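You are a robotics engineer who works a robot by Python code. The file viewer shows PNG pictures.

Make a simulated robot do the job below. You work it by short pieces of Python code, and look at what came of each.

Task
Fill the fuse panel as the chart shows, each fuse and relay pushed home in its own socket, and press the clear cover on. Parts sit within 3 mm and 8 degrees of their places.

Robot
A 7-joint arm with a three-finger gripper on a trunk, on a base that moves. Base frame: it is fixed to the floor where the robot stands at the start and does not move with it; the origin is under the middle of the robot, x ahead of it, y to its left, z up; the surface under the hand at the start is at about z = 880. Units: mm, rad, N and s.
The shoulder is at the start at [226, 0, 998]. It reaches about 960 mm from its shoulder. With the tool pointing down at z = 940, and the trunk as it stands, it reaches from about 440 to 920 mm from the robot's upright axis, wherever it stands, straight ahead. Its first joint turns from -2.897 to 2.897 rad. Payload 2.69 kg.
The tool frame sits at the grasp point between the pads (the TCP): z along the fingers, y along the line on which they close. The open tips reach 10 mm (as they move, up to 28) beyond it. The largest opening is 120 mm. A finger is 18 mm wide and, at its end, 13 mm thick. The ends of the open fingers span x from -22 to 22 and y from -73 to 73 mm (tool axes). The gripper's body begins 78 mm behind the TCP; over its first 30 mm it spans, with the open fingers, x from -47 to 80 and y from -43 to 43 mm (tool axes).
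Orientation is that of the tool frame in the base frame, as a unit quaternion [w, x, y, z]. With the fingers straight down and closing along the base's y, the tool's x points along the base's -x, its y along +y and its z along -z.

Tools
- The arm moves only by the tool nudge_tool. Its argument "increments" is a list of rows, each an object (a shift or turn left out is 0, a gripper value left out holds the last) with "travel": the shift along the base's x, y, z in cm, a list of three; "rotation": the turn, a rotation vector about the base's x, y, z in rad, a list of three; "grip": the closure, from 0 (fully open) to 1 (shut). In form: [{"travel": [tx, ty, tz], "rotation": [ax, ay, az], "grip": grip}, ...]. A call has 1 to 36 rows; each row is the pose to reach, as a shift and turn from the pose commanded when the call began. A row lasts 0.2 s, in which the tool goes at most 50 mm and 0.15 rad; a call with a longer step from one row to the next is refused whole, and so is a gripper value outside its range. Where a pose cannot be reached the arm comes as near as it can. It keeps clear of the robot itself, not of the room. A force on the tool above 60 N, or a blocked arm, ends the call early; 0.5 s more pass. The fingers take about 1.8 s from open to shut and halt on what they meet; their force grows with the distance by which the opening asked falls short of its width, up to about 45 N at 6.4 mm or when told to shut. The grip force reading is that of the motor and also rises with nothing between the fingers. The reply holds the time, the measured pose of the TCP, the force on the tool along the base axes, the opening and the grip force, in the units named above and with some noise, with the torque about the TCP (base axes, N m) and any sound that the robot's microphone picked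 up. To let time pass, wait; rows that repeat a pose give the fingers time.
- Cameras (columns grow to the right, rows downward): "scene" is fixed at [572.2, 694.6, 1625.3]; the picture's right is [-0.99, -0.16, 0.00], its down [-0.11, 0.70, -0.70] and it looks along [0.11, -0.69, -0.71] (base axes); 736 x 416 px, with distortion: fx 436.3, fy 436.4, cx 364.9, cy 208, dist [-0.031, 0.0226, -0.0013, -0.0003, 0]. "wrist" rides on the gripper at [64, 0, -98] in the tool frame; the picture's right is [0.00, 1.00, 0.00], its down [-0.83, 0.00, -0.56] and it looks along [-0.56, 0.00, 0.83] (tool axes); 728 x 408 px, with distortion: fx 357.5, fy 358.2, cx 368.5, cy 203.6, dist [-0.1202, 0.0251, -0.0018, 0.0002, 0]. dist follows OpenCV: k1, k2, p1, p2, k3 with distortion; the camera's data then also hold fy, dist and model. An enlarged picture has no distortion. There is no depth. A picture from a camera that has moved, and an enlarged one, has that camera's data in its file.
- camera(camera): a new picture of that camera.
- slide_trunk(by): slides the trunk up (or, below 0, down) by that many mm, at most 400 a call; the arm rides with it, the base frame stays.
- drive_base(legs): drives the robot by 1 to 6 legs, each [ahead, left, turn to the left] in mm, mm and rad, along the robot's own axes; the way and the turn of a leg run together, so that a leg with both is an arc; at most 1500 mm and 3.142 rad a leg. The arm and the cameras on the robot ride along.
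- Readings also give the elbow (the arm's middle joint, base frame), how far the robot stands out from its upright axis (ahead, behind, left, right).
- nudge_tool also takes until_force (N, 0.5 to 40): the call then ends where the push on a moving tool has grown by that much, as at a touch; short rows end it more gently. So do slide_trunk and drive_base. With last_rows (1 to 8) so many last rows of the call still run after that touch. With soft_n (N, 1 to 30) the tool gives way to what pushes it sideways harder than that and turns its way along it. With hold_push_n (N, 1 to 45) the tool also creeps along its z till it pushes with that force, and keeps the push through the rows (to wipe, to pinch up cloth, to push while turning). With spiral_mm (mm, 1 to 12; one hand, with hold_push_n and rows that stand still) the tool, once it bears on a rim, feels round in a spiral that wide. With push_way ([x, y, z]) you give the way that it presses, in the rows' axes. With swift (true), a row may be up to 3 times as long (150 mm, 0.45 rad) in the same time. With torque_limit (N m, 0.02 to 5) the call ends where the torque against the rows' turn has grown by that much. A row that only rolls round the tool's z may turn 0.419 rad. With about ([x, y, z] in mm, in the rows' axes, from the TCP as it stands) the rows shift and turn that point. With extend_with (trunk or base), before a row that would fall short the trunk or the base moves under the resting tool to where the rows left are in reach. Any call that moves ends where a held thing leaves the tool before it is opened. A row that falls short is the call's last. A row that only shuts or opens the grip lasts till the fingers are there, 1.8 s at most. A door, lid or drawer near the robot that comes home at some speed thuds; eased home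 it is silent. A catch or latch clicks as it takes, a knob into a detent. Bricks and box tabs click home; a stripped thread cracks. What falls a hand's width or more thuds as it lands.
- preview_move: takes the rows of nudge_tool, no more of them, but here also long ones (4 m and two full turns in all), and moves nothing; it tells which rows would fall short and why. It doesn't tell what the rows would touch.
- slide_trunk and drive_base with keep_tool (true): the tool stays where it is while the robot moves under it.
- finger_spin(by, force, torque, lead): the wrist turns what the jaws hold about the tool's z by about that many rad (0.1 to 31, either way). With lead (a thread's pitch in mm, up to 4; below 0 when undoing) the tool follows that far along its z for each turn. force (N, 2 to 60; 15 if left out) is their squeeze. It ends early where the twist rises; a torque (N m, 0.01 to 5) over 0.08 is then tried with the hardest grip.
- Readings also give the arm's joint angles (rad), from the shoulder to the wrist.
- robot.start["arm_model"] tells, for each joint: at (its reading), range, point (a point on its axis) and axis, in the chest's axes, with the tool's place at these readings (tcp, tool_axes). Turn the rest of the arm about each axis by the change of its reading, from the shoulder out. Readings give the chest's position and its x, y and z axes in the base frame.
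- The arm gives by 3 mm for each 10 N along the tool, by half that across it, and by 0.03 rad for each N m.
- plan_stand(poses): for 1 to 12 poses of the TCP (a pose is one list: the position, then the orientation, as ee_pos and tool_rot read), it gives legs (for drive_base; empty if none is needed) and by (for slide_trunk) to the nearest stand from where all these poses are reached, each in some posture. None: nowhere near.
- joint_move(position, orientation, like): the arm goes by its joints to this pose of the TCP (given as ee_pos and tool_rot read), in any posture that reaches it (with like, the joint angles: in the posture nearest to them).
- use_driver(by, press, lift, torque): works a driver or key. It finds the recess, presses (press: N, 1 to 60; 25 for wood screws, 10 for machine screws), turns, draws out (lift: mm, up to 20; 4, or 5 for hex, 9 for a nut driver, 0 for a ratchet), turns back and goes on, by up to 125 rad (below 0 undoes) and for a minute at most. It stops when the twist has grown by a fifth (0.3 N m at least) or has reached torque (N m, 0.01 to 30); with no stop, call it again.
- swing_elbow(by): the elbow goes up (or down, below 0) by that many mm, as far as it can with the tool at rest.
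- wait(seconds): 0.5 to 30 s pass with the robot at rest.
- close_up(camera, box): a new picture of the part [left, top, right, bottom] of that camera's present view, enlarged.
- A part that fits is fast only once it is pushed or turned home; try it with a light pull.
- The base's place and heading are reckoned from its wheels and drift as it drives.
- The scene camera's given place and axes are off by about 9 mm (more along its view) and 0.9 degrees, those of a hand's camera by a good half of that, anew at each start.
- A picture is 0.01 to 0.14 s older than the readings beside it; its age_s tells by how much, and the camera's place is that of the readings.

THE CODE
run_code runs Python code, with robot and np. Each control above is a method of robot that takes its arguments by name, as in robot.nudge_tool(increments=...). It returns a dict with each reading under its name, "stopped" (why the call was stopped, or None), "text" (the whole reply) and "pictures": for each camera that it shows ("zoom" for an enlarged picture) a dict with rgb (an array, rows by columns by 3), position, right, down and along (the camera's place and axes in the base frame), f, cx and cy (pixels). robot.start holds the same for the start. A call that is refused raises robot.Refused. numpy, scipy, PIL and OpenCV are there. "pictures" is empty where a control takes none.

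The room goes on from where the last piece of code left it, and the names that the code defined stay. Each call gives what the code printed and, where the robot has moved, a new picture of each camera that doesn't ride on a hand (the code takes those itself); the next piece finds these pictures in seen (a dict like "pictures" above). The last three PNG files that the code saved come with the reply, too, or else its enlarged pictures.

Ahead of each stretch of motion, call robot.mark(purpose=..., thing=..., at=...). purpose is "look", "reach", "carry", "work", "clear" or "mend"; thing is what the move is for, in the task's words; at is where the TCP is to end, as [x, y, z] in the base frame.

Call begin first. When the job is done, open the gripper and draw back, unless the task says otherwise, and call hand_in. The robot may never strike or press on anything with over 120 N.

Request:
begin()

```text
The code runs in /workdir/runs/start0.
time: 0.0
ee_pos: [561.8, 121.7, 1000.2]
tool_rot: [0.0, 0.0, 1.0, 0.0]
ft_force: [0.2, -0.6, 0.6]
wrist_torque: [-0.01, 0.04, 0.01]
grip_width: 120.1
finger_force: 0.1
joint angles: [-1.464, 1.866, 1.052, 2.07, 1.047, 1.85, 2.382]
elbow: [288.9, 334.5, 1120.4]
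trunk travel left (down, up): [-575.0, 38.0]
robot x, y, heading: [-0.2, -0.1, 0.003]
stands out: [612.0, 306.0, 408.0, 306.0]
chest position: [125.3, 0.3, 998.0]
chest axes: [[1.0, 0.0, 0.0], [0.0, 1.0, 0.0], [0.0, 0.0, 1.0]]
at 0 s; pictures: scene
```

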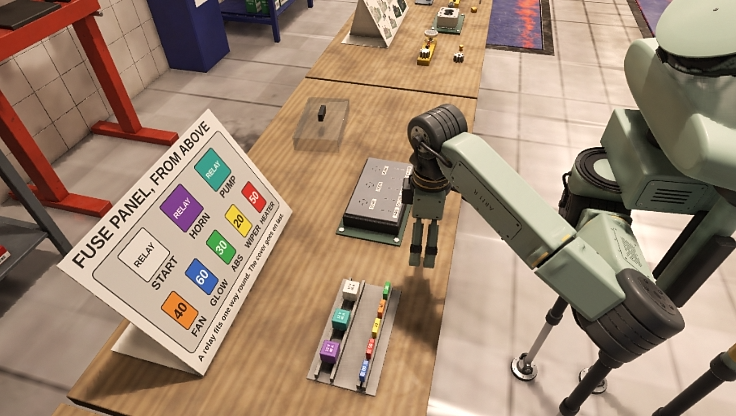

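```python
from PIL import Image
import cv2
print(robot.start.keys())
for k,v in robot.start.items():
    if k not in('pictures',): print(k,v)
def save(p,name,s=1):
    im=Image.fromarray(np.asarray(p['rgb']).astype(np.uint8))
    if s!=1: im=im.resize((int(im.width*s),int(im.height*s)),Image.LANCZOS)
    im.save(name)
sc=robot.camera(camera='scene')['pictures']['scene']
print({k:v for k,v in sc.items() if k!='rgb'})
z1=robot.close_up(camera='scene',box=[50,100,310,380])['pictures']['zoom'];save(z1,'a.png')
z2=robot.close_up(camera='scene',box=[290,265,420,405])['pictures']['zoom'];save(z2,'b.png')
w0=robot.camera(camera='wrist')['pictures']['wrist'];save(w0,'c.png',2)
print({k:v for k,v in w0.items() if k!='rgb'})
print({k:v for k,v in z2.items() if k!='rgb'},z2['rgb'].shape)
```

```text
dict_keys(['stopped', 'text', 'time', 'ee_pos', 'tool_rot', 'ft_force', 'wrist_torque', 'grip_width', 'finger_force', 'joint angles', 'elbow', 'trunk travel left (down, up)', 'robot x, y, heading', 'stands out', 'chest position', 'chest axes', 'pictures', 'arm_model'])
stopped None
text time: 0.0
ee_pos: [561.8, 121.7, 1000.2]
tool_rot: [0.0, 0.0, 1.0, 0.0]
ft_force: [0.2, -0.6, 0.6]
wrist_torque: [-0.01, 0.04, 0.01]
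grip_width: 120.1
finger_force: 0.1
joint angles: [-1.464, 1.866, 1.052, 2.07, 1.047, 1.85, 2.382]
elbow: [288.9, 334.5, 1120.4]
trunk travel left (down, up): [-575.0, 38.0]
robot x, y, heading: [-0.2, -0.1, 0.003]
stands out: [612.0, 306.0, 408.0, 306.0]
chest position: [125.3, 0.3, 998.0]
chest axes: [[1.0, 0.0, 0.0], [0.0, 1.0, 0.0], [0.0, 0.0, 1.0]]
time 0.0
ee_pos [561.8, 121.7, 1000.2]
tool_rot [0.0, 0.0, 1.0, 0.0]
ft_force [0.2, -0.6, 0.6]
wrist_torque [-0.01, 0.04, 0.01]
grip_width 120.1
finger_force 0.1
joint angles [-1.464, 1.866, 1.052, 2.07, 1.047, 1.85, 2.382]
elbow [288.9, 334.5, 1120.4]
trunk travel left (down, up) [-575.0, 38.0]
robot x, y, heading [-0.2, -0.1, 0.003]
stands out [612.0, 306.0, 408.0, 306.0]
chest position [125.3, 0.3, 998.0]
chest axes [[1.0, 0.0, 0.0], [0.0, 1.0, 0.0], [0.0, 0.0, 1.0]]
arm_model {'at': [-1.46485, 1.86506, 1.05313, 2.07031, 1.04772, 1.85022, 2.38255], 'range': [[-2.86234, 2.86234], [-1.15192, 2.16421], [-2.56563, 2.56563], [0.03491, 2.56563], [-2.86234, 2.86234], [-2.00713, 2.00713], [-3.00197, 3.00197]], 'point': [[100.0, 0.0, 100.0], [100.0, 0.0, 0.0], [110.9, 102.8, 31.3], [166.4, 334.3, 121.1], [264.1, 283.6, 170.0], [434.7, 121.6, 237.7], [434.8, 121.6, 167.7]], 'axis': [[0.0, 0.0, -1.0], [0.9944, -0.1058, 0.0], [0.1013, 0.9516, 0.29], [0.5187, 0.1983, -0.8317], [0.6967, -0.6619, 0.2767], [0.6884, 0.7253, 0.0015], [0.0017, 0.0005, -1.0]], 'slides': [False, False, False, False, False, False, False], 'tcp': [435.1, 121.7, 2.3], 'tool_axes': [[-1.0, 0.0003, -0.0017], [0.0003, 1.0, 0.0005], [0.0017, 0.0005, -1.0]]}
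{'position': array([ 572.2,  694.6, 1625.3]), 'right': array([-0.9874, -0.1584,  0.    ]), 'down': array([-0.1126,  0.7019, -0.7033]), 'along': array([ 0.1114, -0.6944, -0.7109]), 'f': 436.3, 'cx': 364.9, 'cy': 208.0, 'fy': 436.4, 'dist': array([-0.031 ,  0.0226, -0.0013, -0.0003,  0.    ]), 'model': 'radial', 'age_s': 0.041}
{'position': array([ 497.4,  121.2, 1098.6]), 'right': array([-3.5e-03,  1.0e+00,  2.0e-04]), 'down': array([0.8292, 0.0028, 0.5589]), 'along': array([ 0.5589,  0.0021, -0.8292]), 'f': 357.5, 'cx': 368.5, 'cy': 203.6, 'fy': 358.2, 'dist': array([-0.1202,  0.0251, -0.0018,  0.0002,  0.    ]), 'model': 'radial', 'age_s': 0.047}
{'position': array([ 572.2,  694.6, 1625.3]), 'right': array([-0.9874, -0.1584,  0.    ]), 'down': array([-0.1126,  0.7019, -0.7033]), 'along': array([ 0.1114, -0.6944, -0.7109]), 'f': 1282.9, 'cx': 397.2, 'cy': -167.9, 'age_s': 0.041} (416, 736, 3)
at 0 s; pictures: a.png, b.png, c.png
```

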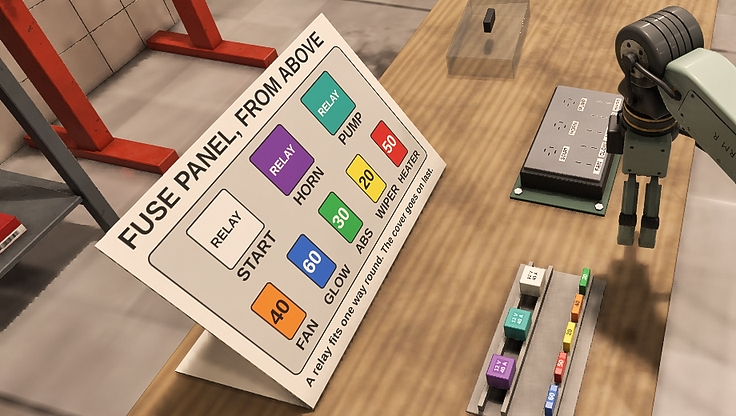

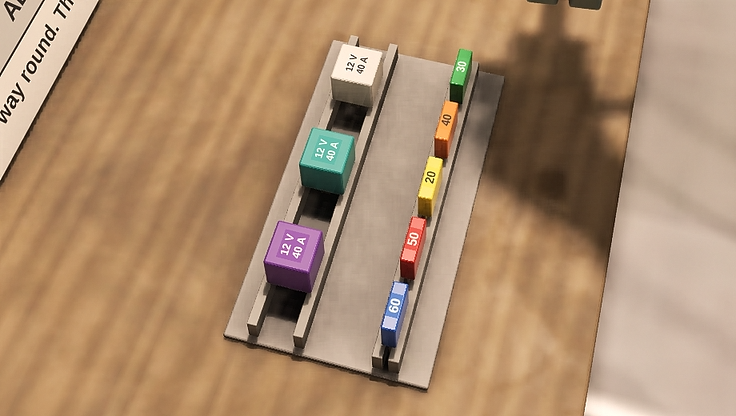

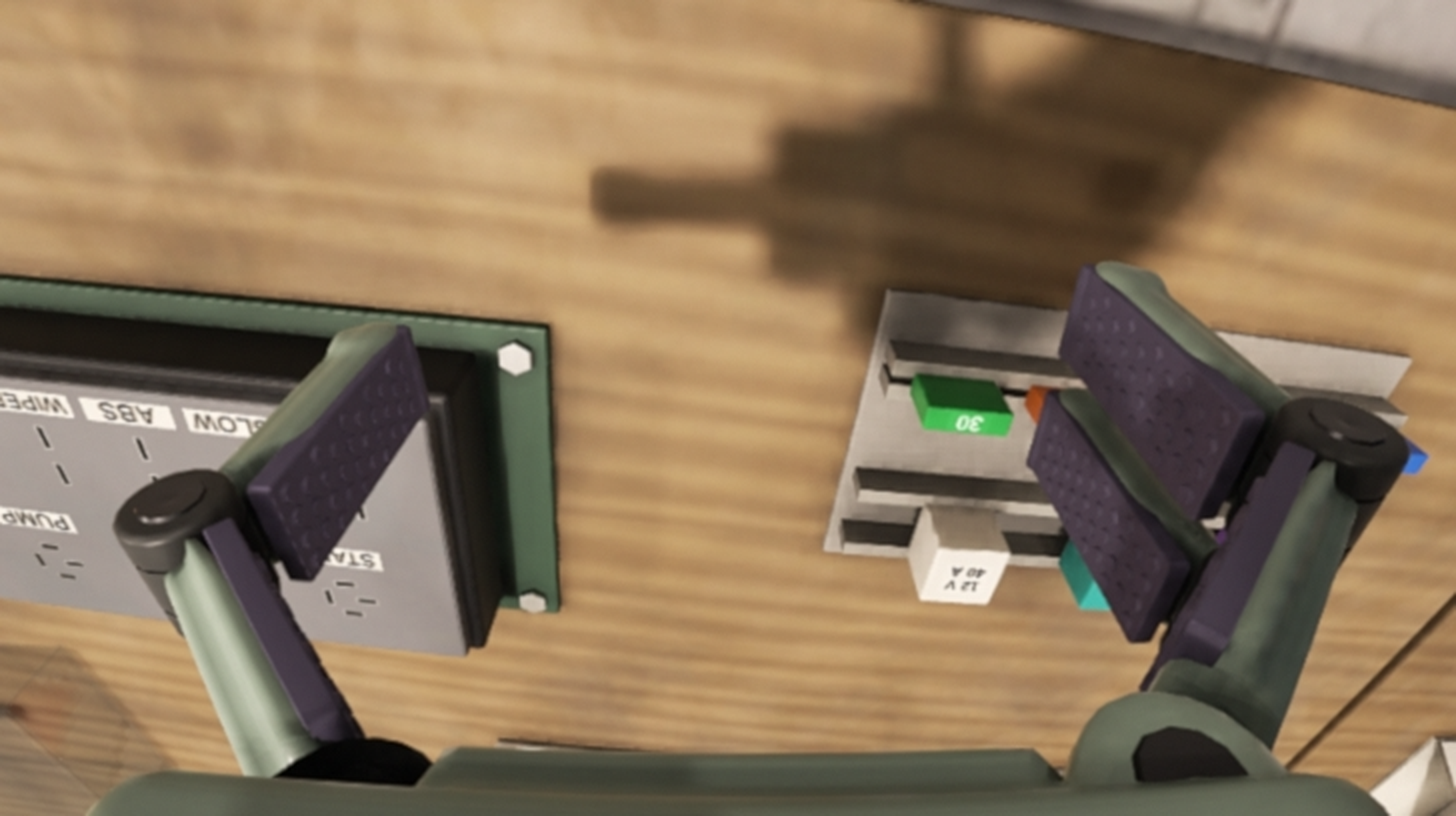

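```python
z3=robot.close_up(camera='scene',box=[320,150,440,250])['pictures']['zoom'];save(z3,'a.png',2)
z4=robot.close_up(camera='scene',box=[270,85,380,160])['pictures']['zoom'];save(z4,'b.png',2)
z5=robot.close_up(camera='wrist',box=[0,130,300,340])['pictures']['zoom'];save(z5,'c.png',2)
```

```text
at 0 s; pictures: a.png, b.png, c.png
```

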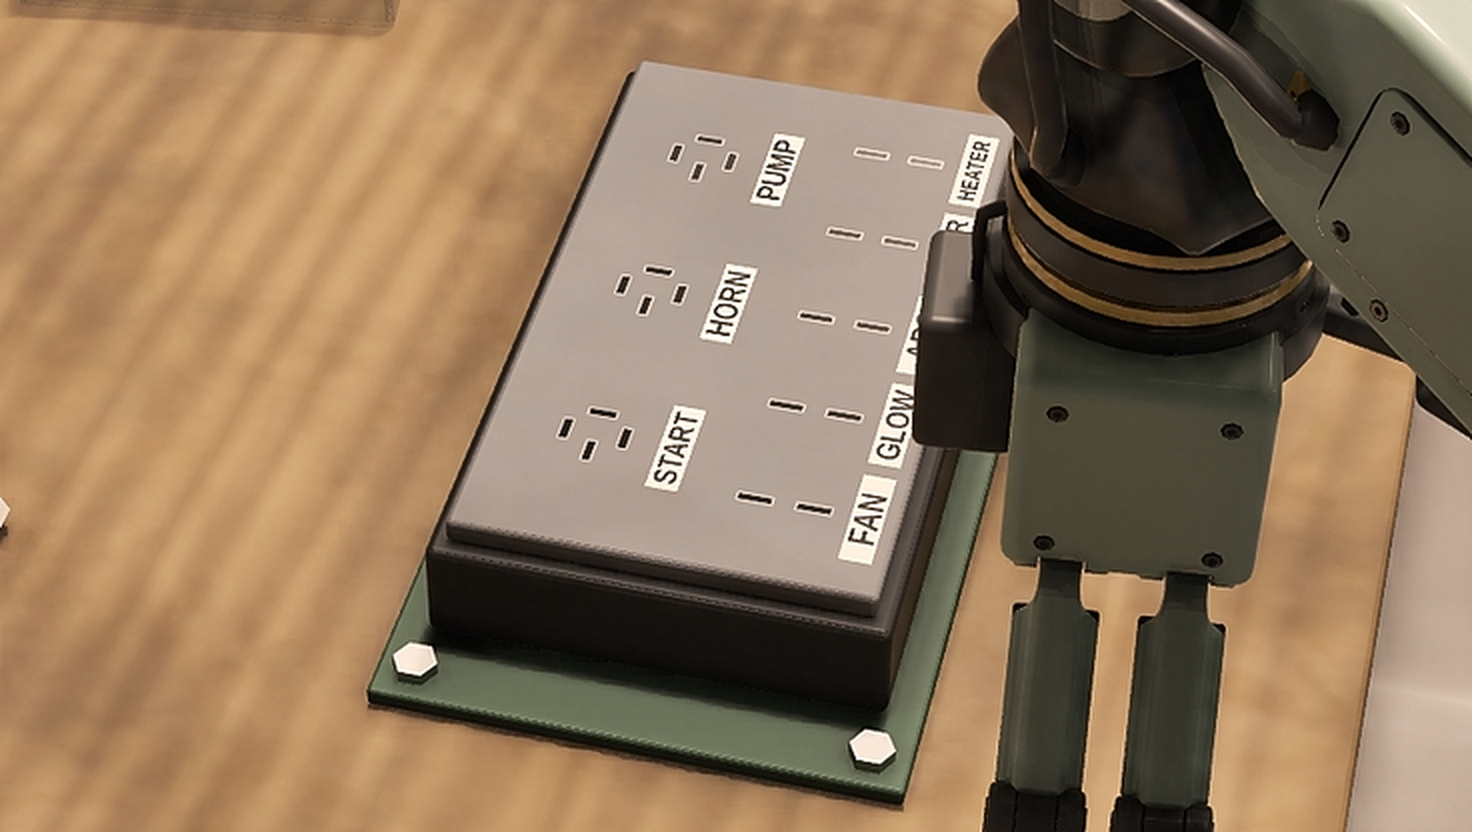

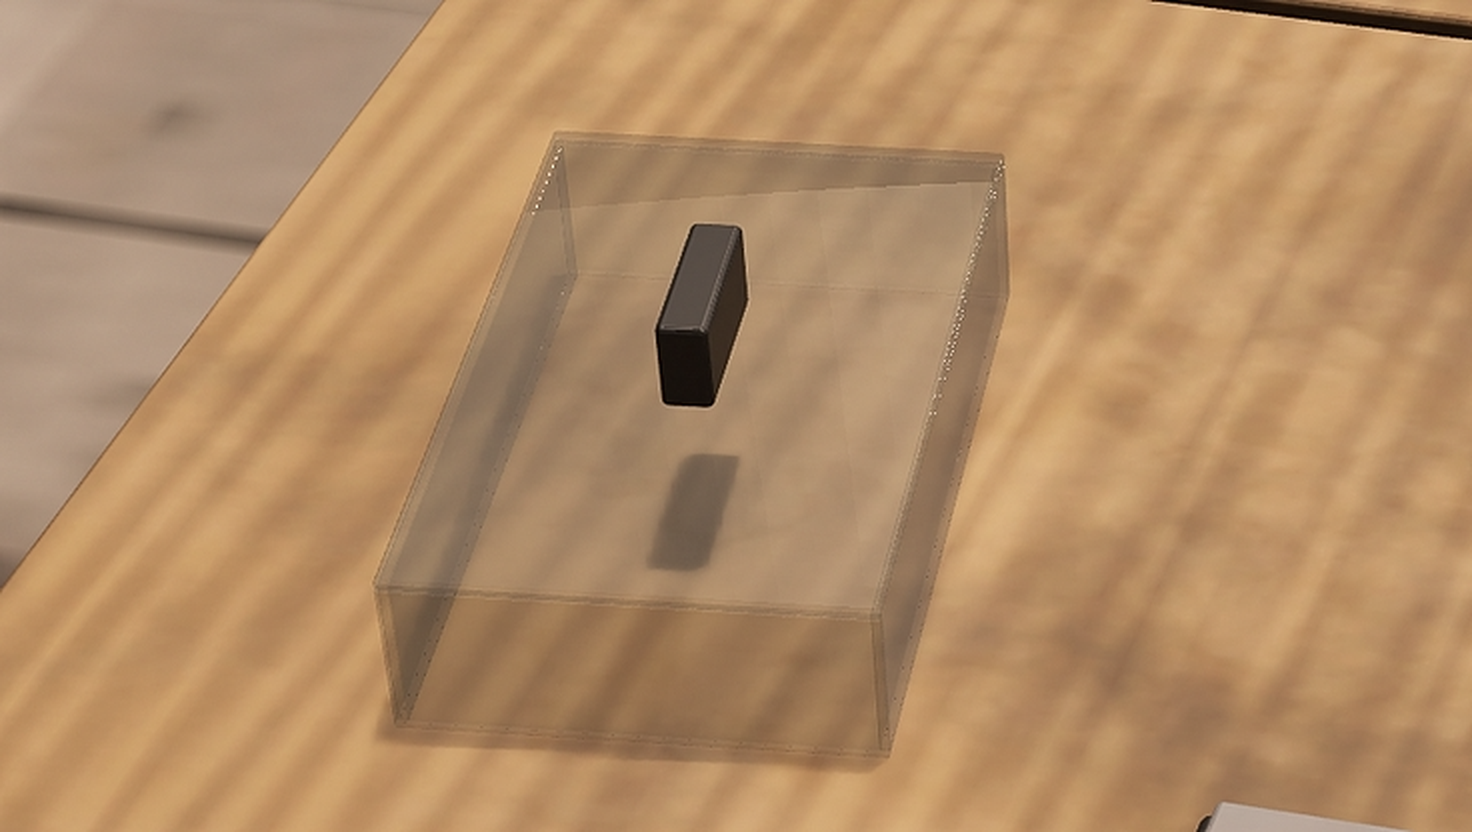

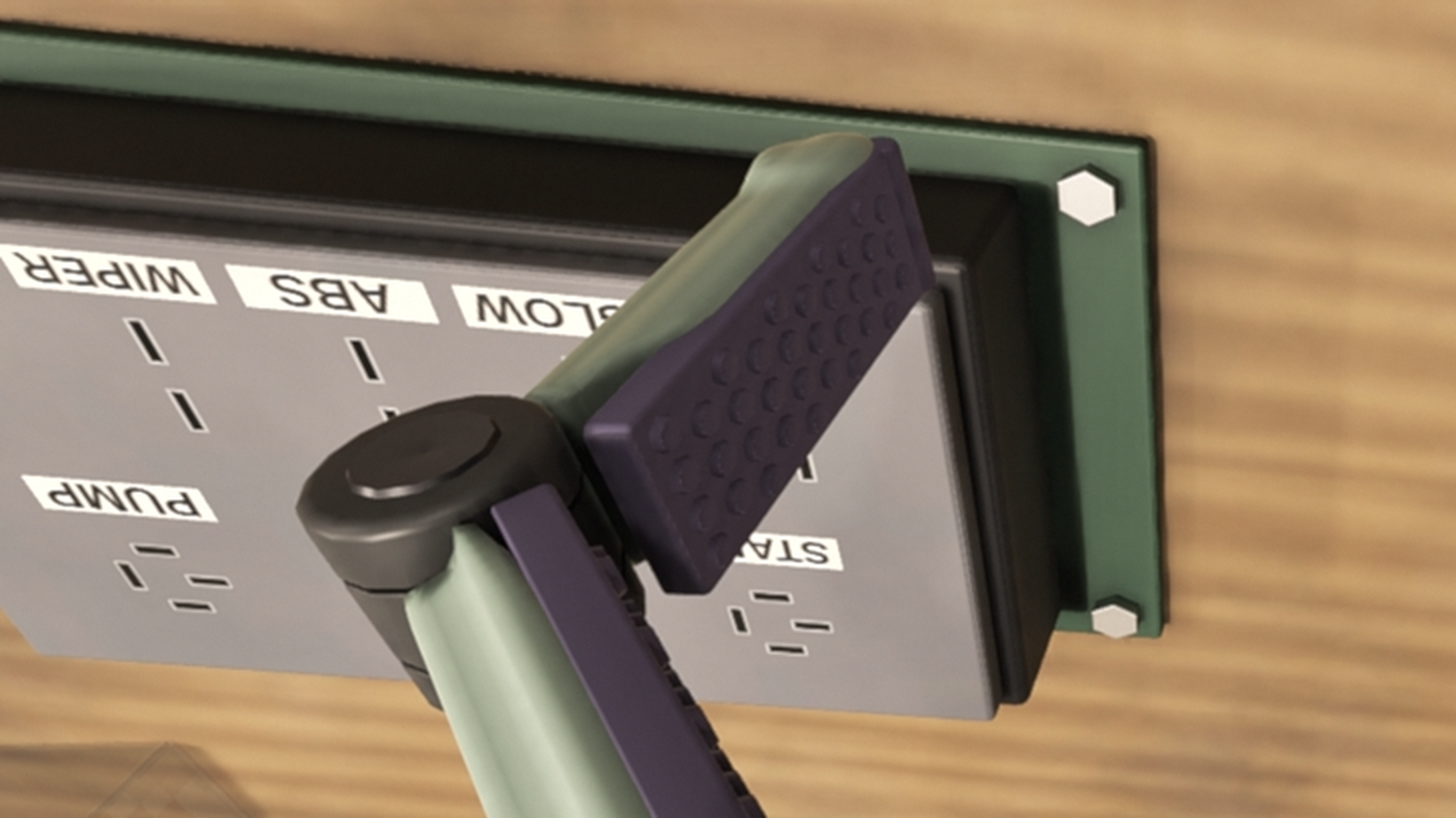

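```python
z6=robot.close_up(camera='scene',box=[300,270,420,338])['pictures']['zoom'];save(z6,'a.png',2)
z7=robot.close_up(camera='scene',box=[295,330,415,398])['pictures']['zoom'];save(z7,'b.png',2)
z8=robot.close_up(camera='wrist',box=[400,135,600,315])['pictures']['zoom'];save(z8,'c.png',2)
```

```text
at 0 s; pictures: a.png, b.png, c.png
```

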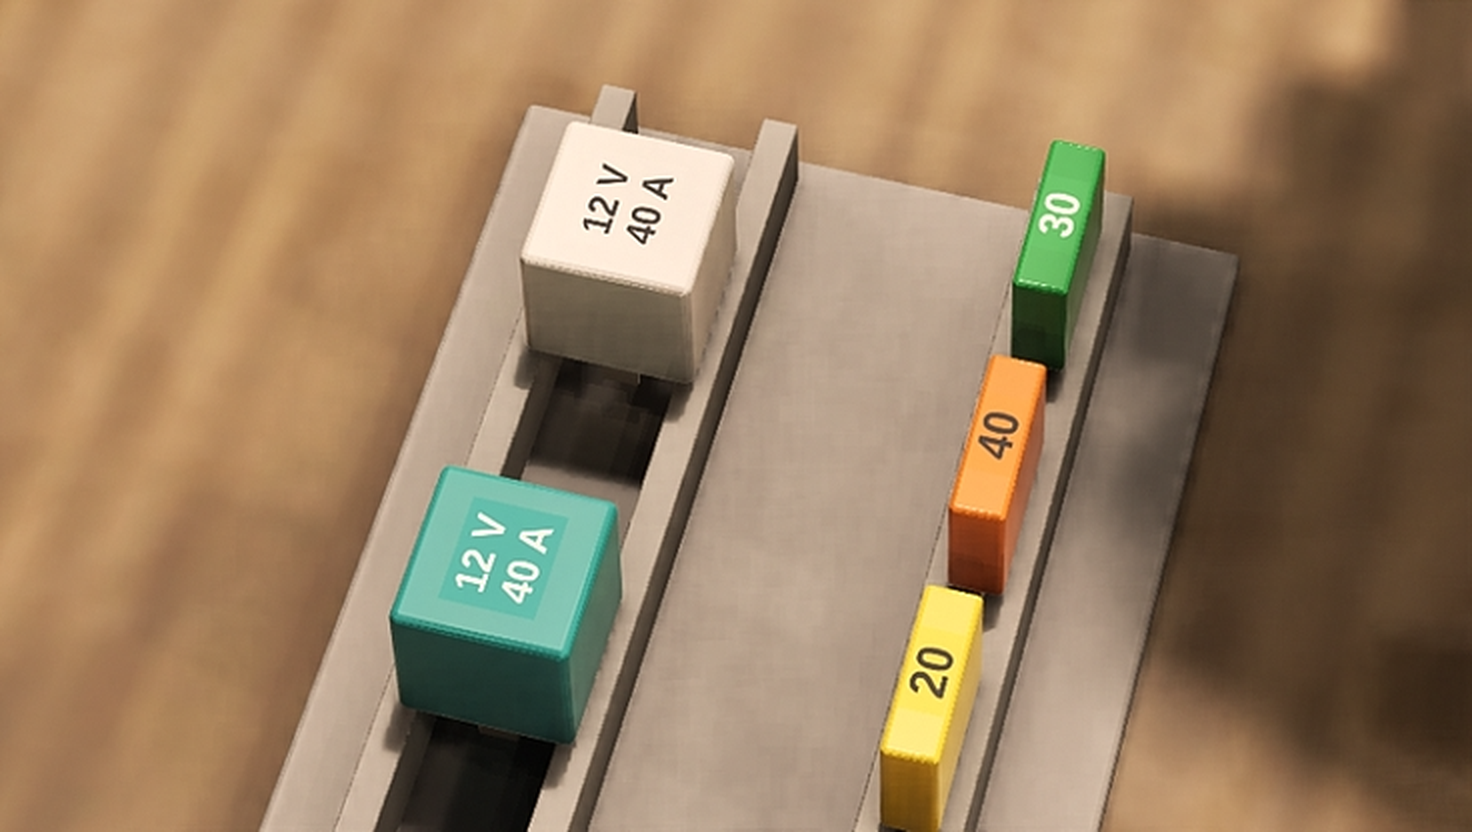

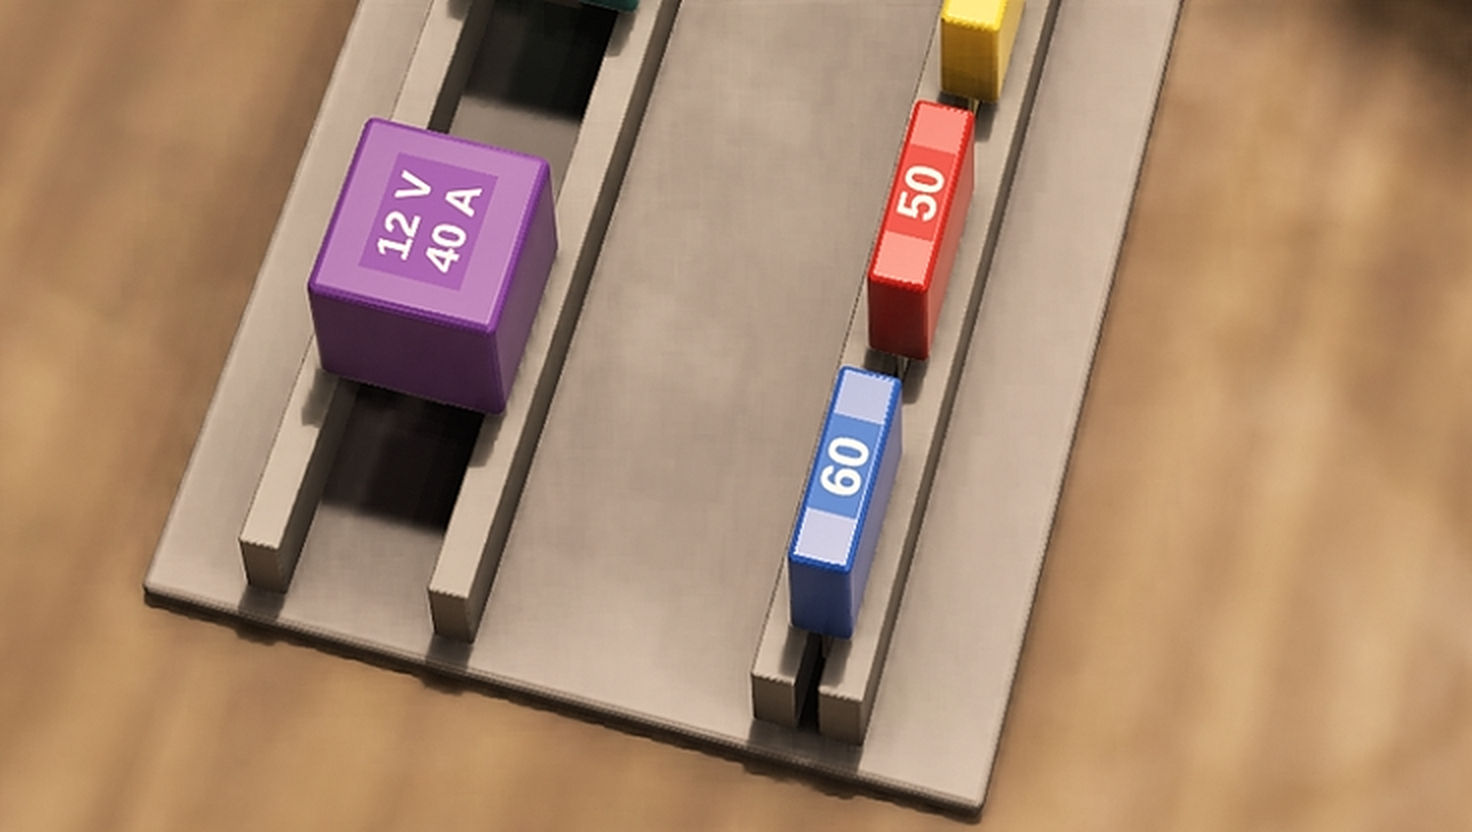

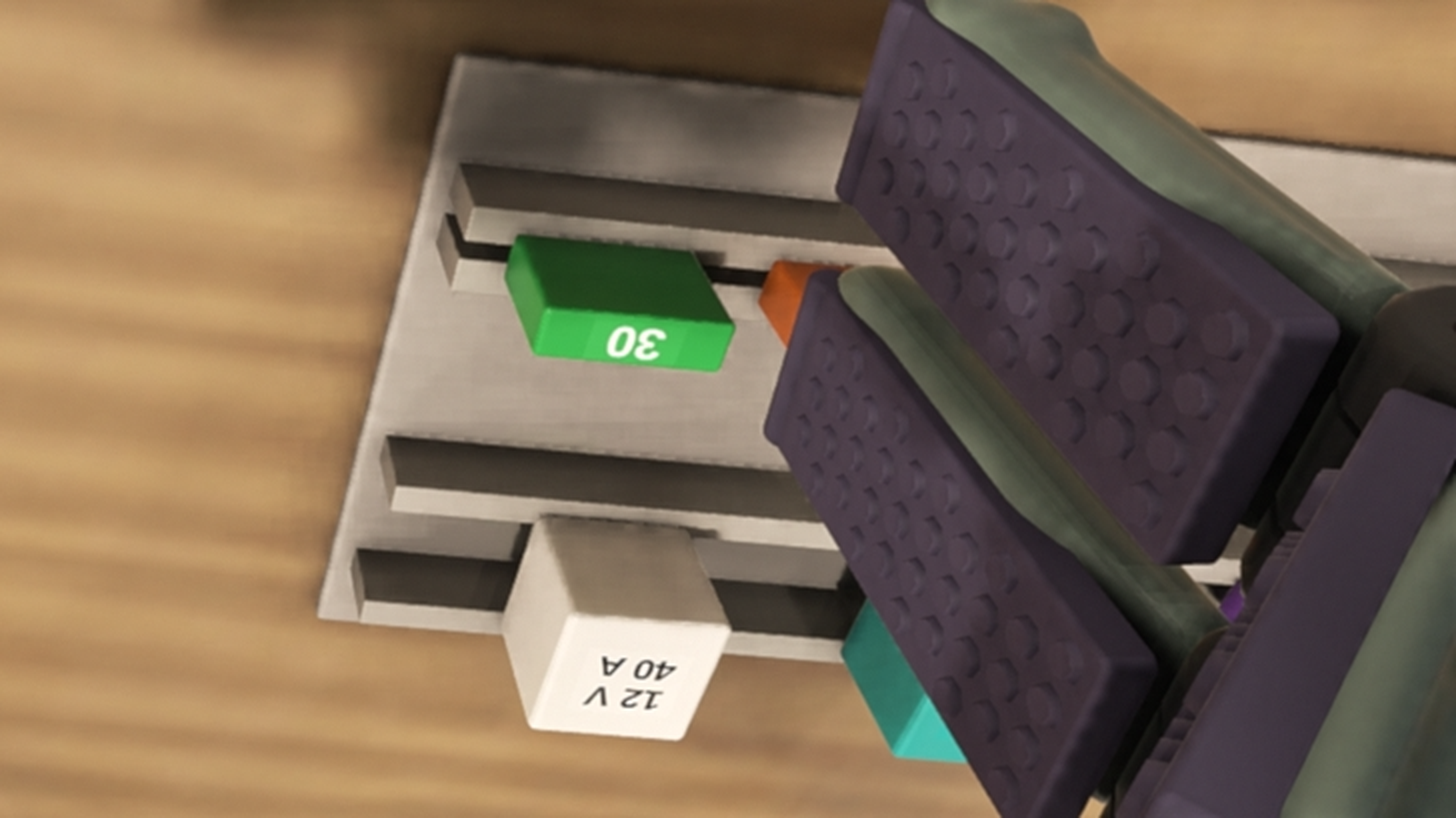

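```python
from scipy.spatial.transform import Rotation as Rot
from scipy.optimize import least_squares
np.set_printoptions(precision=2,suppress=True,linewidth=150)
def ray(p,u,v,s=1):
    u=(u+0.5)/s-0.5; v=(v+0.5)/s-0.5
    fy=p.get('fy',p['f'])
    x=(u-p['cx'])/p['f'];y=(v-p['cy'])/fy
    if 'dist' in p:
        K=np.array([[p['f'],0,p['cx']],[0,fy,p['cy']],[0,0,1]])
        x,y=cv2.undistortPoints(np.array([[[u,v]]],float),K,np.array(p['dist']))[0,0]
    d=x*np.array(p['right'])+y*np.array(p['down'])+np.array(p['along'])
    return np.array(p['position'],float),d/np.linalg.norm(d)
def onz(p,u,v,z,s=1):
    o,d=ray(p,u,v,s);return o+d*(z-o[2])/d[2]
def tri(rays):
    A=np.zeros((3,3));b=np.zeros(3)
    for o,d in rays:
        M=np.eye(3)-np.outer(d,d);A+=M;b+=M@o
    X=np.linalg.solve(A,b)
    return X,[np.linalg.norm(np.cross(X-o,d)) for o,d in rays]
for n,a,b in [('wiper near',(899,242),(146,341)),('wiper far',(845,234),(187,411)),('abs near',(872,327),(364,360)),
  ('pump near',(730,161),(154,550)),('pump far',(676,153),(192,606)),('start near',(624,437),(771,597)),('start far',(566,428),(786,650)),
  ('bolt near',(872,746),(1087,197)),('bolt far',(415,659),(1114,620)),('plate corner',(904,793),(1145,143))]:
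    print(n,*tri([ray(z3,*a,2),ray(z5,*b,2)]))
for n,a,b in [('white1',(735,152),(571,614)),('white2',(692,291),(731,626)),('white3',(520,257),(683,741)),('white4',(568,121),(527,727)),
 ('green1',(1105,147),(546,308)),('green2',(1065,292),(734,322)),('green3',(1014,283),(720,372)),('green4',(1053,139),(534,354)),
 ('tray1',(1238,257),(457,56)),('tray2',(531,104),(318,617)),('rail',(797,125),(396,486))]:
    print(n,*tri([ray(z6,*a,2),ray(z8,*b,2)]))
```

```text
wiper near [613.1  -83.61 943.47] [np.float64(3.183560821528494), np.float64(3.18356082152839)]
wiper far [628.77 -87.43 941.55] [np.float64(3.6196692982649843), np.float64(3.6196692982650016)]
abs near [617.45 -51.93 941.02] [np.float64(4.6082736963826845), np.float64(4.608273696382682)]
pump near [ 665.96 -118.91  937.35] [np.float64(3.585070793389538), np.float64(3.585070793389501)]
pump far [ 682.34 -122.    936.12] [np.float64(3.95115954932429), np.float64(3.9511595493245424)]
start near [681.67 -10.57 930.91] [np.float64(6.459151124859535), np.float64(6.4591511248595275)]
start far [698.1  -12.72 930.17] [np.float64(6.7724352133791355), np.float64(6.772435213378846)]
bolt near [608.61  54.45 892.24] [np.float64(9.429736253741343), np.float64(9.429736253741405)]
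bolt far [733.51  39.73 889.28] [np.float64(8.865507213351552), np.float64(8.86550721335162)]
plate corner [599.39  65.2  886.71] [np.float64(9.551842587670455), np.float64(9.551842587670647)]
white1 [667.98 197.95 917.67] [np.float64(10.24583424871356), np.float64(10.245834248713464)]
white2 [670.96 224.71 916.86] [np.float64(10.58485874127204), np.float64(10.584858741271981)]
white3 [698.49 222.48 917.22] [np.float64(10.48973545203046), np.float64(10.489735452030477)]
white4 [695.44 195.24 917.11] [np.float64(10.31628425447221), np.float64(10.316284254472027)]
green1 [610.57 185.82 913.75] [np.float64(10.710499993797065), np.float64(10.710499993796914)]
green2 [613.94 213.82 912.13] [np.float64(10.707112178113432), np.float64(10.707112178113269)]
green3 [622.13 213.51 912.95] [np.float64(10.928812667476537), np.float64(10.92881266747654)]
green4 [618.83 185.38 913.72] [np.float64(10.591873413146386), np.float64(10.591873413146098)]
tray1 [588.76 177.37 874.12] [np.float64(11.424148514287996), np.float64(11.424148514287982)]
tray2 [708.98 164.9  877.64] [np.float64(10.735542194623381), np.float64(10.735542194623413)]
rail [662.15 173.17 892.55] [np.float64(10.777461377202982), np.float64(10.77746137720314)]
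at 0 s; pictures: none, as the robot has not moved
```

```python
print({k:v for k,v in z5.items() if k!='rgb'})
rs=[robot.camera(camera='wrist') for i in range(6)]
for r in rs: print(r.get('time'),r.get('ee_pos'),r.get('tool_rot'),r['pictures']['wrist']['position'],np.round(r['pictures']['wrist']['right'],5).tolist(),np.round(r['pictures']['wrist']['along'],5).tolist())
print(rs[0].keys()); print(rs[0]['text'])
r=robot.close_up(camera='wrist',box=[0,0,182,102]);print(r.keys(),r['text'],{k:v for k,v in r['pictures']['zoom'].items() if k!='rgb'})
```

```text
{'position': array([ 497.4,  121.2, 1098.6]), 'right': array([-0.,  1.,  0.]), 'down': array([0.83, 0.  , 0.56]), 'along': array([ 0.56,  0.  , -0.83]), 'f': 608.6, 'cx': 734.8, 'cy': 140.2, 'age_s': 0.047}
None None None [ 497.4  121.2 1098.6] [-0.0035, 1.0, 0.0002] [0.5589, 0.0021, -0.8292]
None None None [ 497.4  121.2 1098.6] [-0.0035, 1.0, 0.0002] [0.5589, 0.0021, -0.8292]
None None None [ 497.4  121.2 1098.6] [-0.0035, 1.0, 0.0002] [0.5589, 0.0021, -0.8292]
None None None [ 497.4  121.2 1098.6] [-0.0035, 1.0, 0.0002] [0.5589, 0.0021, -0.8292]
None None None [ 497.4  121.2 1098.6] [-0.0035, 1.0, 0.0002] [0.5589, 0.0021, -0.8292]
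None None None [ 497.4  121.2 1098.6] [-0.0035, 1.0, 0.0002] [0.5589, 0.0021, -0.8292]
dict_keys(['stopped', 'text', 'taken', 'pictures'])
taken
dict_keys(['stopped', 'text', '3.15 times; it has an f, cx and cy of its own', 'pictures']) 3.15 times; it has an f, cx and cy of its own {'position': array([ 497.4,  121.2, 1098.6]), 'right': array([-0.,  1.,  0.]), 'down': array([0.83, 0.  , 0.56]), 'along': array([ 0.56,  0.  , -0.83]), 'f': 1125.8, 'cx': 1340.8, 'cy': 737.9, 'age_s': 0.047}
at 0 s; pictures: 018_zoom.png
```

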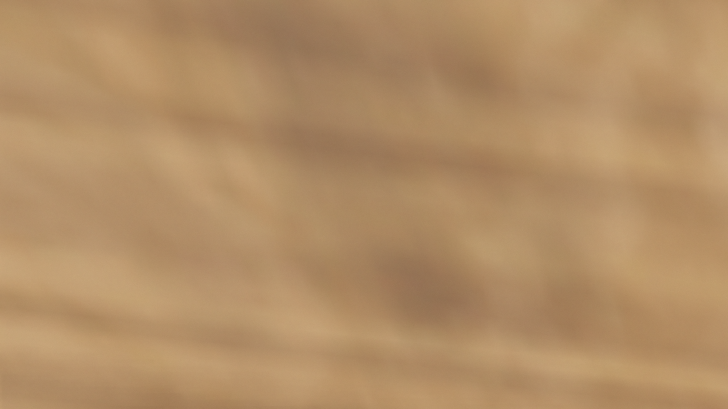

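```python
import os,glob,pickle,time
def hires(cam,box=None,S=4.0):
    base=robot.camera(camera=cam)['pictures'][cam]
    H,W=base['rgb'].shape[:2]
    if box is None: box=[0,0,W,H]
    f=base['f']*S
    K=np.array([[base['f'],0,base['cx']],[0,base['fy'],base['cy']],[0,0,1]])
    pts=np.array([[[box[0],box[1]]],[[box[2],box[1]]],[[box[0],box[3]]],[[box[2],box[3]]]],float)
    n=cv2.undistortPoints(pts,K,np.array(base['dist']))[:,0]
    x0,y0=n.min(0);x1,y1=n.max(0)
    cw,ch=int((x1-x0)*f),int((y1-y0)*f);cx,cy=-x0*f,-y0*f
    acc=np.zeros((ch,cw,3),np.float32);wt=np.zeros((ch,cw),np.float32)
    tw,th=W/S*0.92,H/S*0.92
    nx=max(1,int(np.ceil((box[2]-box[0]-tw)/(tw*0.92)))+1);ny=max(1,int(np.ceil((box[3]-box[1]-th)/(th*0.92)))+1)
    for l in np.linspace(box[0],max(box[0],box[2]-tw),nx):
        for t in np.linspace(box[1],max(box[1],box[3]-th),ny):
            z=robot.close_up(camera=cam,box=[int(l),int(t),int(min(W,l+tw)),int(min(H,t+th))])['pictures']['zoom']
            a=f/z['f'];M=np.array([[a,0,cx-a*z['cx']],[0,a,cy-a*z['cy']]])
            h,w=z['rgb'].shape[:2]
            m=np.minimum.outer(np.minimum(np.arange(h),np.arange(h)[::-1]),np.minimum(np.arange(w),np.arange(w)[::-1])).astype(np.float32)
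            m=np.clip(m-1,0,20)
            mm=cv2.warpAffine(m,M,(cw,ch));acc+=cv2.warpAffine(z['rgb'].astype(np.float32),M,(cw,ch),flags=cv2.INTER_CUBIC,borderMode=cv2.BORDER_REPLICATE)*mm[...,None];wt+=mm
    img=np.clip(acc/np.maximum(wt,1e-6)[...,None],0,255).astype(np.uint8)
    return dict(rgb=img,f=f,cx=cx,cy=cy,position=np.array(base['position']),right=np.array(base['right']),down=np.array(base['down']),along=np.array(base['along']),cam=cam,base=base)
t=time.time()
W0=hires('wrist',S=3.0);print(time.time()-t,W0['rgb'].shape)
S0=hires('scene',[270,85,460,405],S=6.0);print(time.time()-t,S0['rgb'].shape)
save(W0,'a.png',0.6);save(S0,'b.png',0.6)
```

```text
19.67212176322937 (1416, 2535, 3)
31.090723991394043 (1931, 1148, 3)
at 0 s; pictures: a.png, b.png
```

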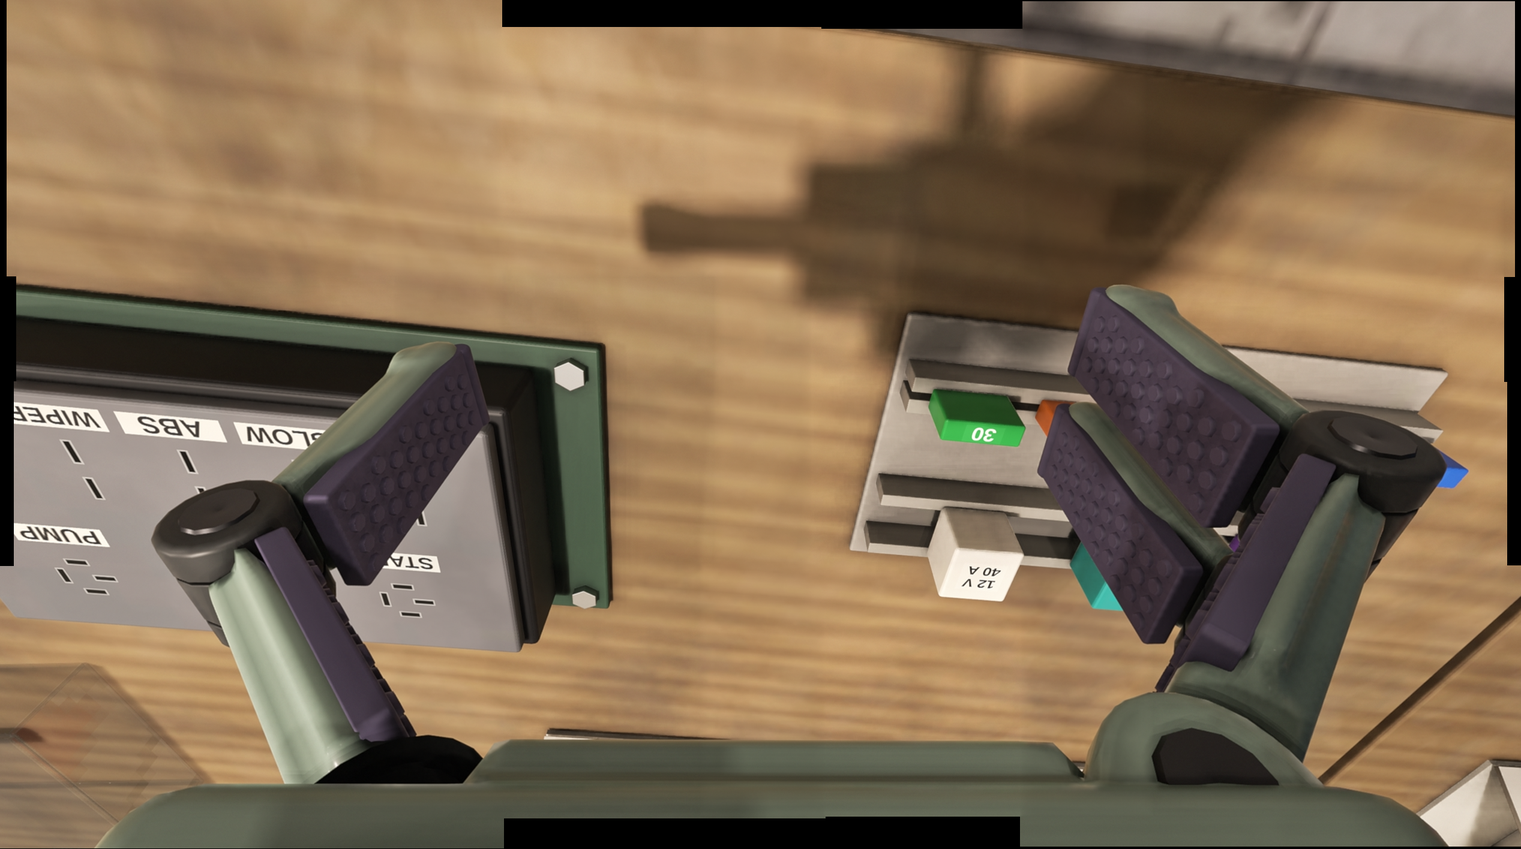

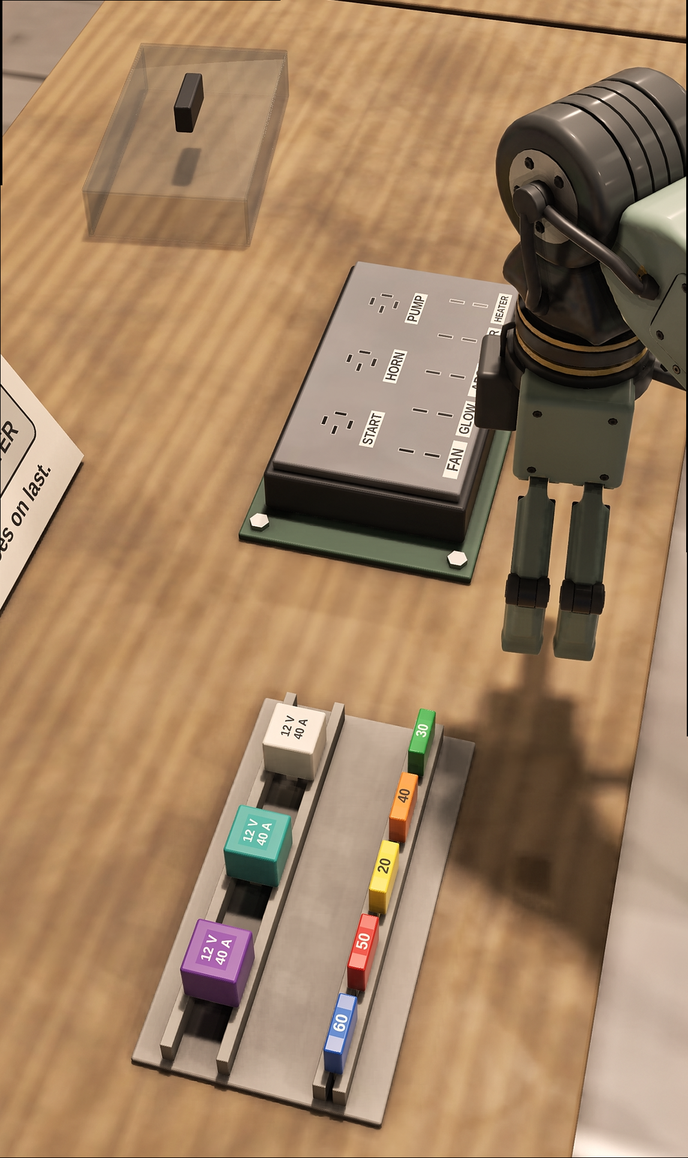

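```python
def proj(p,X):
    X=np.atleast_2d(X)-p['position']
    z=X@p['along'];return np.stack([p['f']*(X@p['right'])/z+p['cx'],p['f']*(X@p['down'])/z+p['cy']],1)
from PIL import ImageDraw
def crop(p,box,s,name,marks=None,grid=None):
    l,t,r,b=[int(x) for x in box]
    im=Image.fromarray(p['rgb']).crop((l,t,r,b)).resize((int((r-l)*s),int((b-t)*s)),Image.BICUBIC)
    d=ImageDraw.Draw(im)
    if grid:
        for x in range((l//grid+1)*grid,r,grid):
            d.line([((x+.5-l)*s,0),((x+.5-l)*s,8)],fill=(0,255,255));d.text(((x-l)*s+2,8),str(x),fill=(0,255,255))
        for y in range((t//grid+1)*grid,b,grid):
            d.line([(0,(y+.5-t)*s),(8,(y+.5-t)*s)],fill=(0,255,255));d.text((9,(y-t)*s),str(y),fill=(0,255,255))
    if marks is not None:
        for u,v in marks:
            x,y=(u+.5-l)*s,(v+.5-t)*s;d.line([(x-6,y),(x+6,y)],fill=(255,0,0));d.line([(x,y-6),(x,y+6)],fill=(255,0,0))
    if name: im.save(name)
    return im
tips=np.array([[561.8+a,121.7+b,990.2] for a in(-22,-4,4,22) for b in (73,60)])
print(proj(S0,tips))
crop(S0,[780,900,1100,1150],4,'a.png',proj(S0,tips),50)
tips=np.array([[561.8+a,121.7+60,990.2] for a in(-22,-4,4,22)]+[[561.8+a,121.7-60,990.2] for a in(-9,9)])
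print(proj(W0,tips))
crop(W0,[450,400,2200,1100],0.85,'b.png',proj(W0,tips),100)
```

```text
[[ 939.57 1067.02]
 [ 942.17 1033.63]
 [ 880.28 1059.54]
 [ 883.53 1026.32]
 [ 854.02 1056.23]
 [ 857.56 1023.08]
 [ 795.15 1048.8 ]
 [ 799.34 1015.82]]
[[1855.34  461.97]
 [1808.54  610.67]
 [1790.1   669.27]
 [1752.96  787.26]
 [ 755.8   568.59]
 [ 796.09  701.11]]
at 0 s; pictures: a.png, b.png
```

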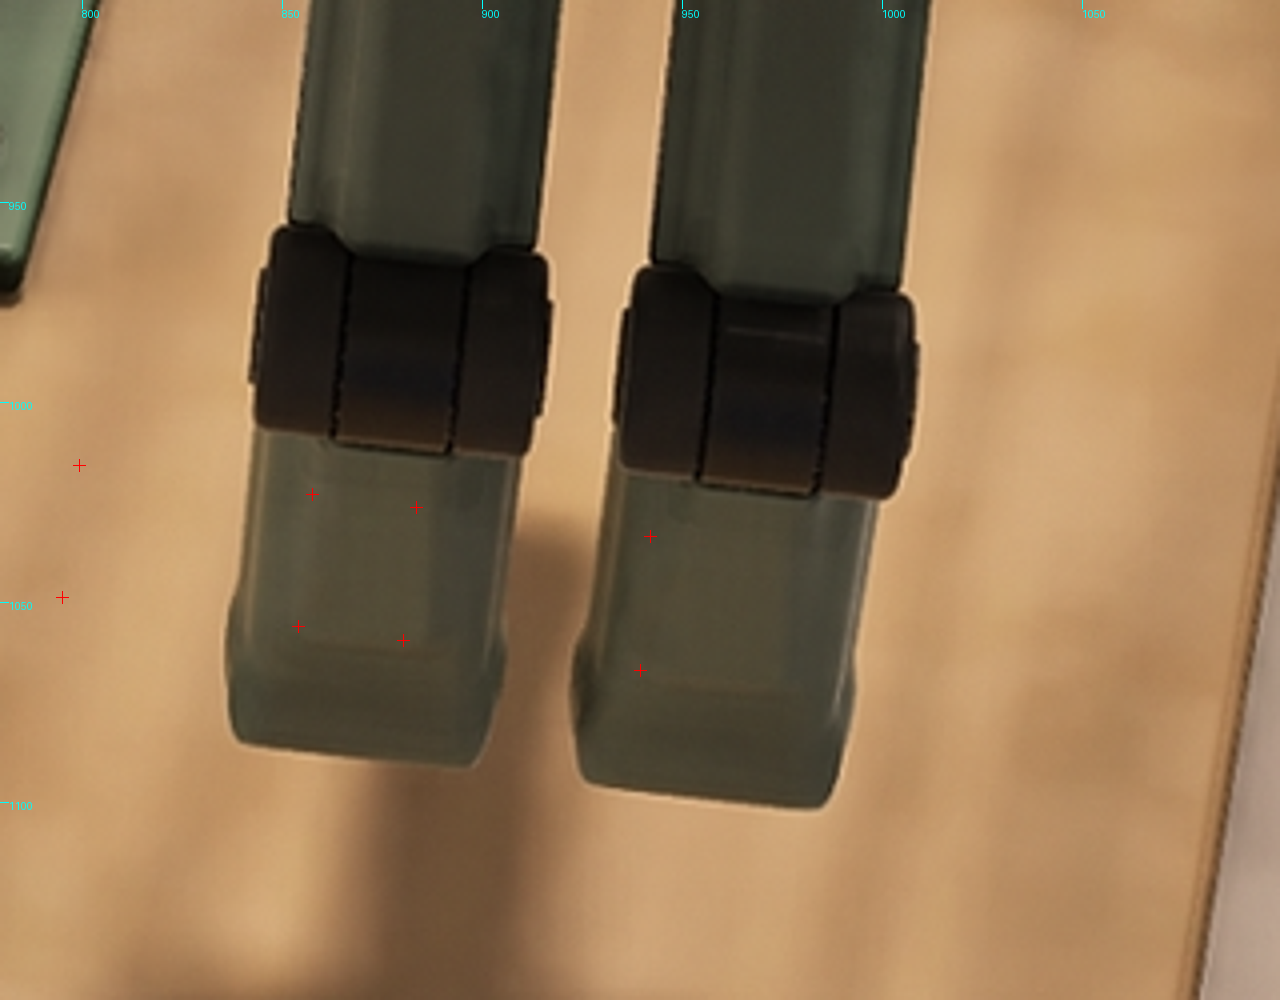

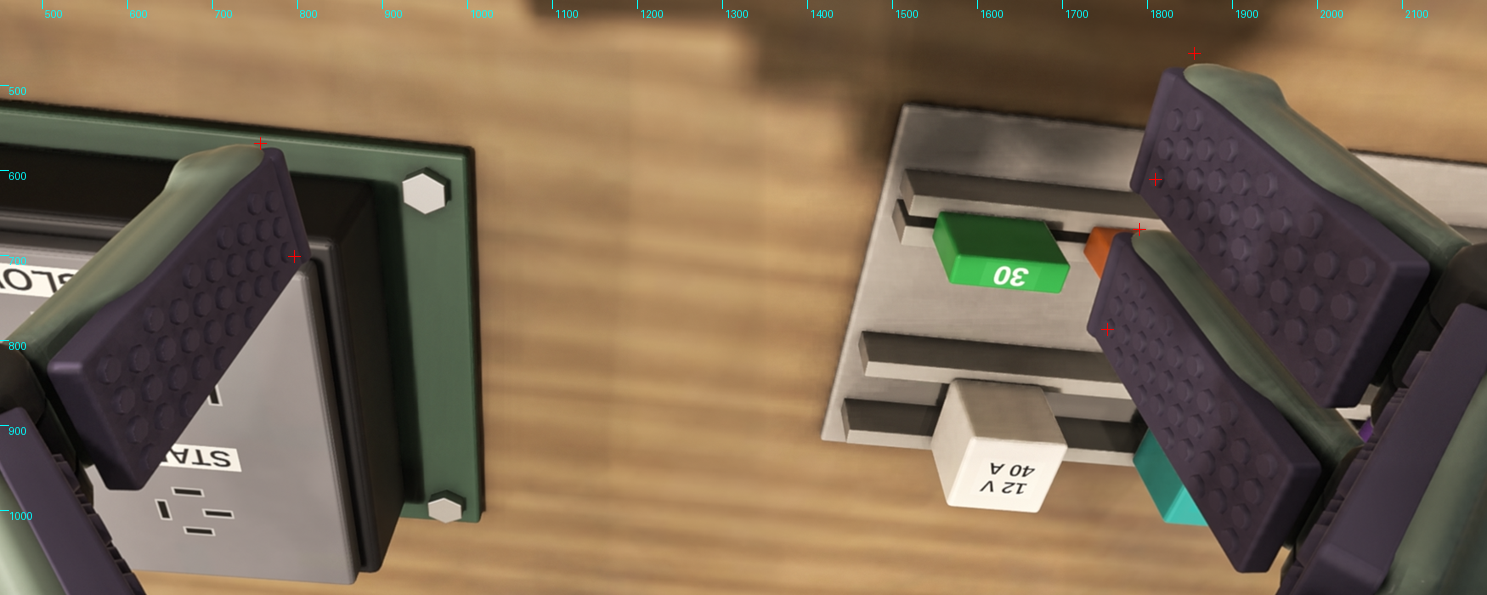

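```python
def ncoord(p,u,v,s=1):
    u=(u+0.5)/s-0.5; v=(v+0.5)/s-0.5
    return np.array([(u-p['cx'])/p['f'],(v-p['cy'])/p['f']])
def camR(p):
    R=np.stack([p['right'],p['down'],p['along']],1);U,_,Vt=np.linalg.svd(R);return U@Vt
pairs=[('wiper_n',z3,(899,242),z5,(146,341)),('wiper_f',z3,(845,234),z5,(187,411)),('abs_n',z3,(872,327),z5,(364,360)),
  ('pump_n',z3,(730,161),z5,(154,550)),('pump_f',z3,(676,153),z5,(192,606)),('start_n',z3,(624,437),z5,(771,597)),('start_f',z3,(566,428),z5,(786,650)),
  ('bolt near',z3,(872,746),z5,(1087,197)),('bolt far',z3,(415,659),z5,(1114,620)),('plate corner',z3,(904,793),z5,(1145,143))]+[(n,z6,a,z8,b) for n,a,b in 
  [('white1',(735,152),(571,614)),('white2',(692,291),(731,626)),('white3',(520,257),(683,741)),('white4',(568,121),(527,727)),
 ('green1',(1105,147),(546,308)),('green2',(1065,292),(734,322)),('green3',(1014,283),(720,372)),('green4',(1053,139),(534,354)),
 ('tray1',(1238,257),(457,56)),('tray2',(531,104),(318,617)),('rail',(797,125),(396,486))]]
X0=np.array([tri([ray(a,*ua,2),ray(b,*ub,2)])[0] for n,a,ua,b,ub in pairs])
def pert(p,d): return p['position']+camR(p)@d[:3],camR(p)@Rot.from_rotvec(d[3:]).as_matrix()
def pn(c,X):
    Y=(np.atleast_2d(X)-c[0])@c[1];return Y[:,:2]/Y[:,2:]
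def res(x):
    ds,dw,X=x[:6],x[6:12],x[12:].reshape(-1,3)
    cs,cw=pert(S0,ds),pert(W0,dw)
    r=[ds[:3]/[6,6,10],ds[3:]/0.012,dw[:3]/3,dw[3:]/0.006]
    for i,(n,a,ua,b,ub) in enumerate(pairs):
        k=1 if i<9 else 3
        r.append((pn(cs,X[i])[0]-ncoord(a,*ua,2))/(0.0003*k));r.append((pn(cw,X[i])[0]-ncoord(b,*ub,2))/(0.001*k))
    r.append((X[:7,2]-X[:7,2].mean())/0.2);r.append([(X[7,2]-X[8,2])/0.3,(X[18,2]-X[19,2])/0.5])
    r.append((pn(cs,[561.8,194,990.2])[0]-ncoord(S0,912,1093))/0.002)
    return np.concatenate(r)
s=least_squares(res,np.r_[np.zeros(12),X0.ravel()],x_scale=np.r_[[1,1,1,.002,.002,.002]*2,np.ones(X0.size)])
print(s.cost,s.x[:3],s.x[3:6]*57.3,s.x[6:9],s.x[9:12]*57.3)
for p_,X in zip(pairs,s.x[12:].reshape(-1,3)):print(p_[0],X)
ds0=s.x[:6].copy();dw0=s.x[6:12].copy()
```

```text
5.319692362558833 [-4.61 -2.63  7.69] [ 0.6  -0.48  0.87] [-0.82 -1.35 -2.48] [ 0.17  0.19 -0.17]
wiper_n [ 629.6  -120.11  921.16]
wiper_f [ 645.88 -121.9   921.23]
abs_n [633.64 -82.44 921.17]
pump_n [ 683.65 -150.52  921.17]
pump_f [ 700.42 -152.23  921.21]
start_n [697.16 -27.44 921.17]
start_f [713.91 -29.17 921.21]
bolt near [619.47  43.39 883.87]
bolt far [747.46  29.14 883.83]
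plate corner [609.26  55.71 880.09]
white1 [676.37 194.15 918.8 ]
white2 [678.87 221.17 918.77]
white3 [706.84 218.95 919.04]
white4 [704.35 191.38 918.13]
green1 [618.1  181.79 915.02]
green2 [621.06 210.   914.31]
green3 [629.44 209.7  914.94]
green4 [626.54 181.35 914.82]
tray1 [595.81 173.06 876.81]
tray2 [718.87 159.87 876.91]
rail [670.88 168.7  892.77]
at 0 s; pictures: none, as the robot has not moved
```

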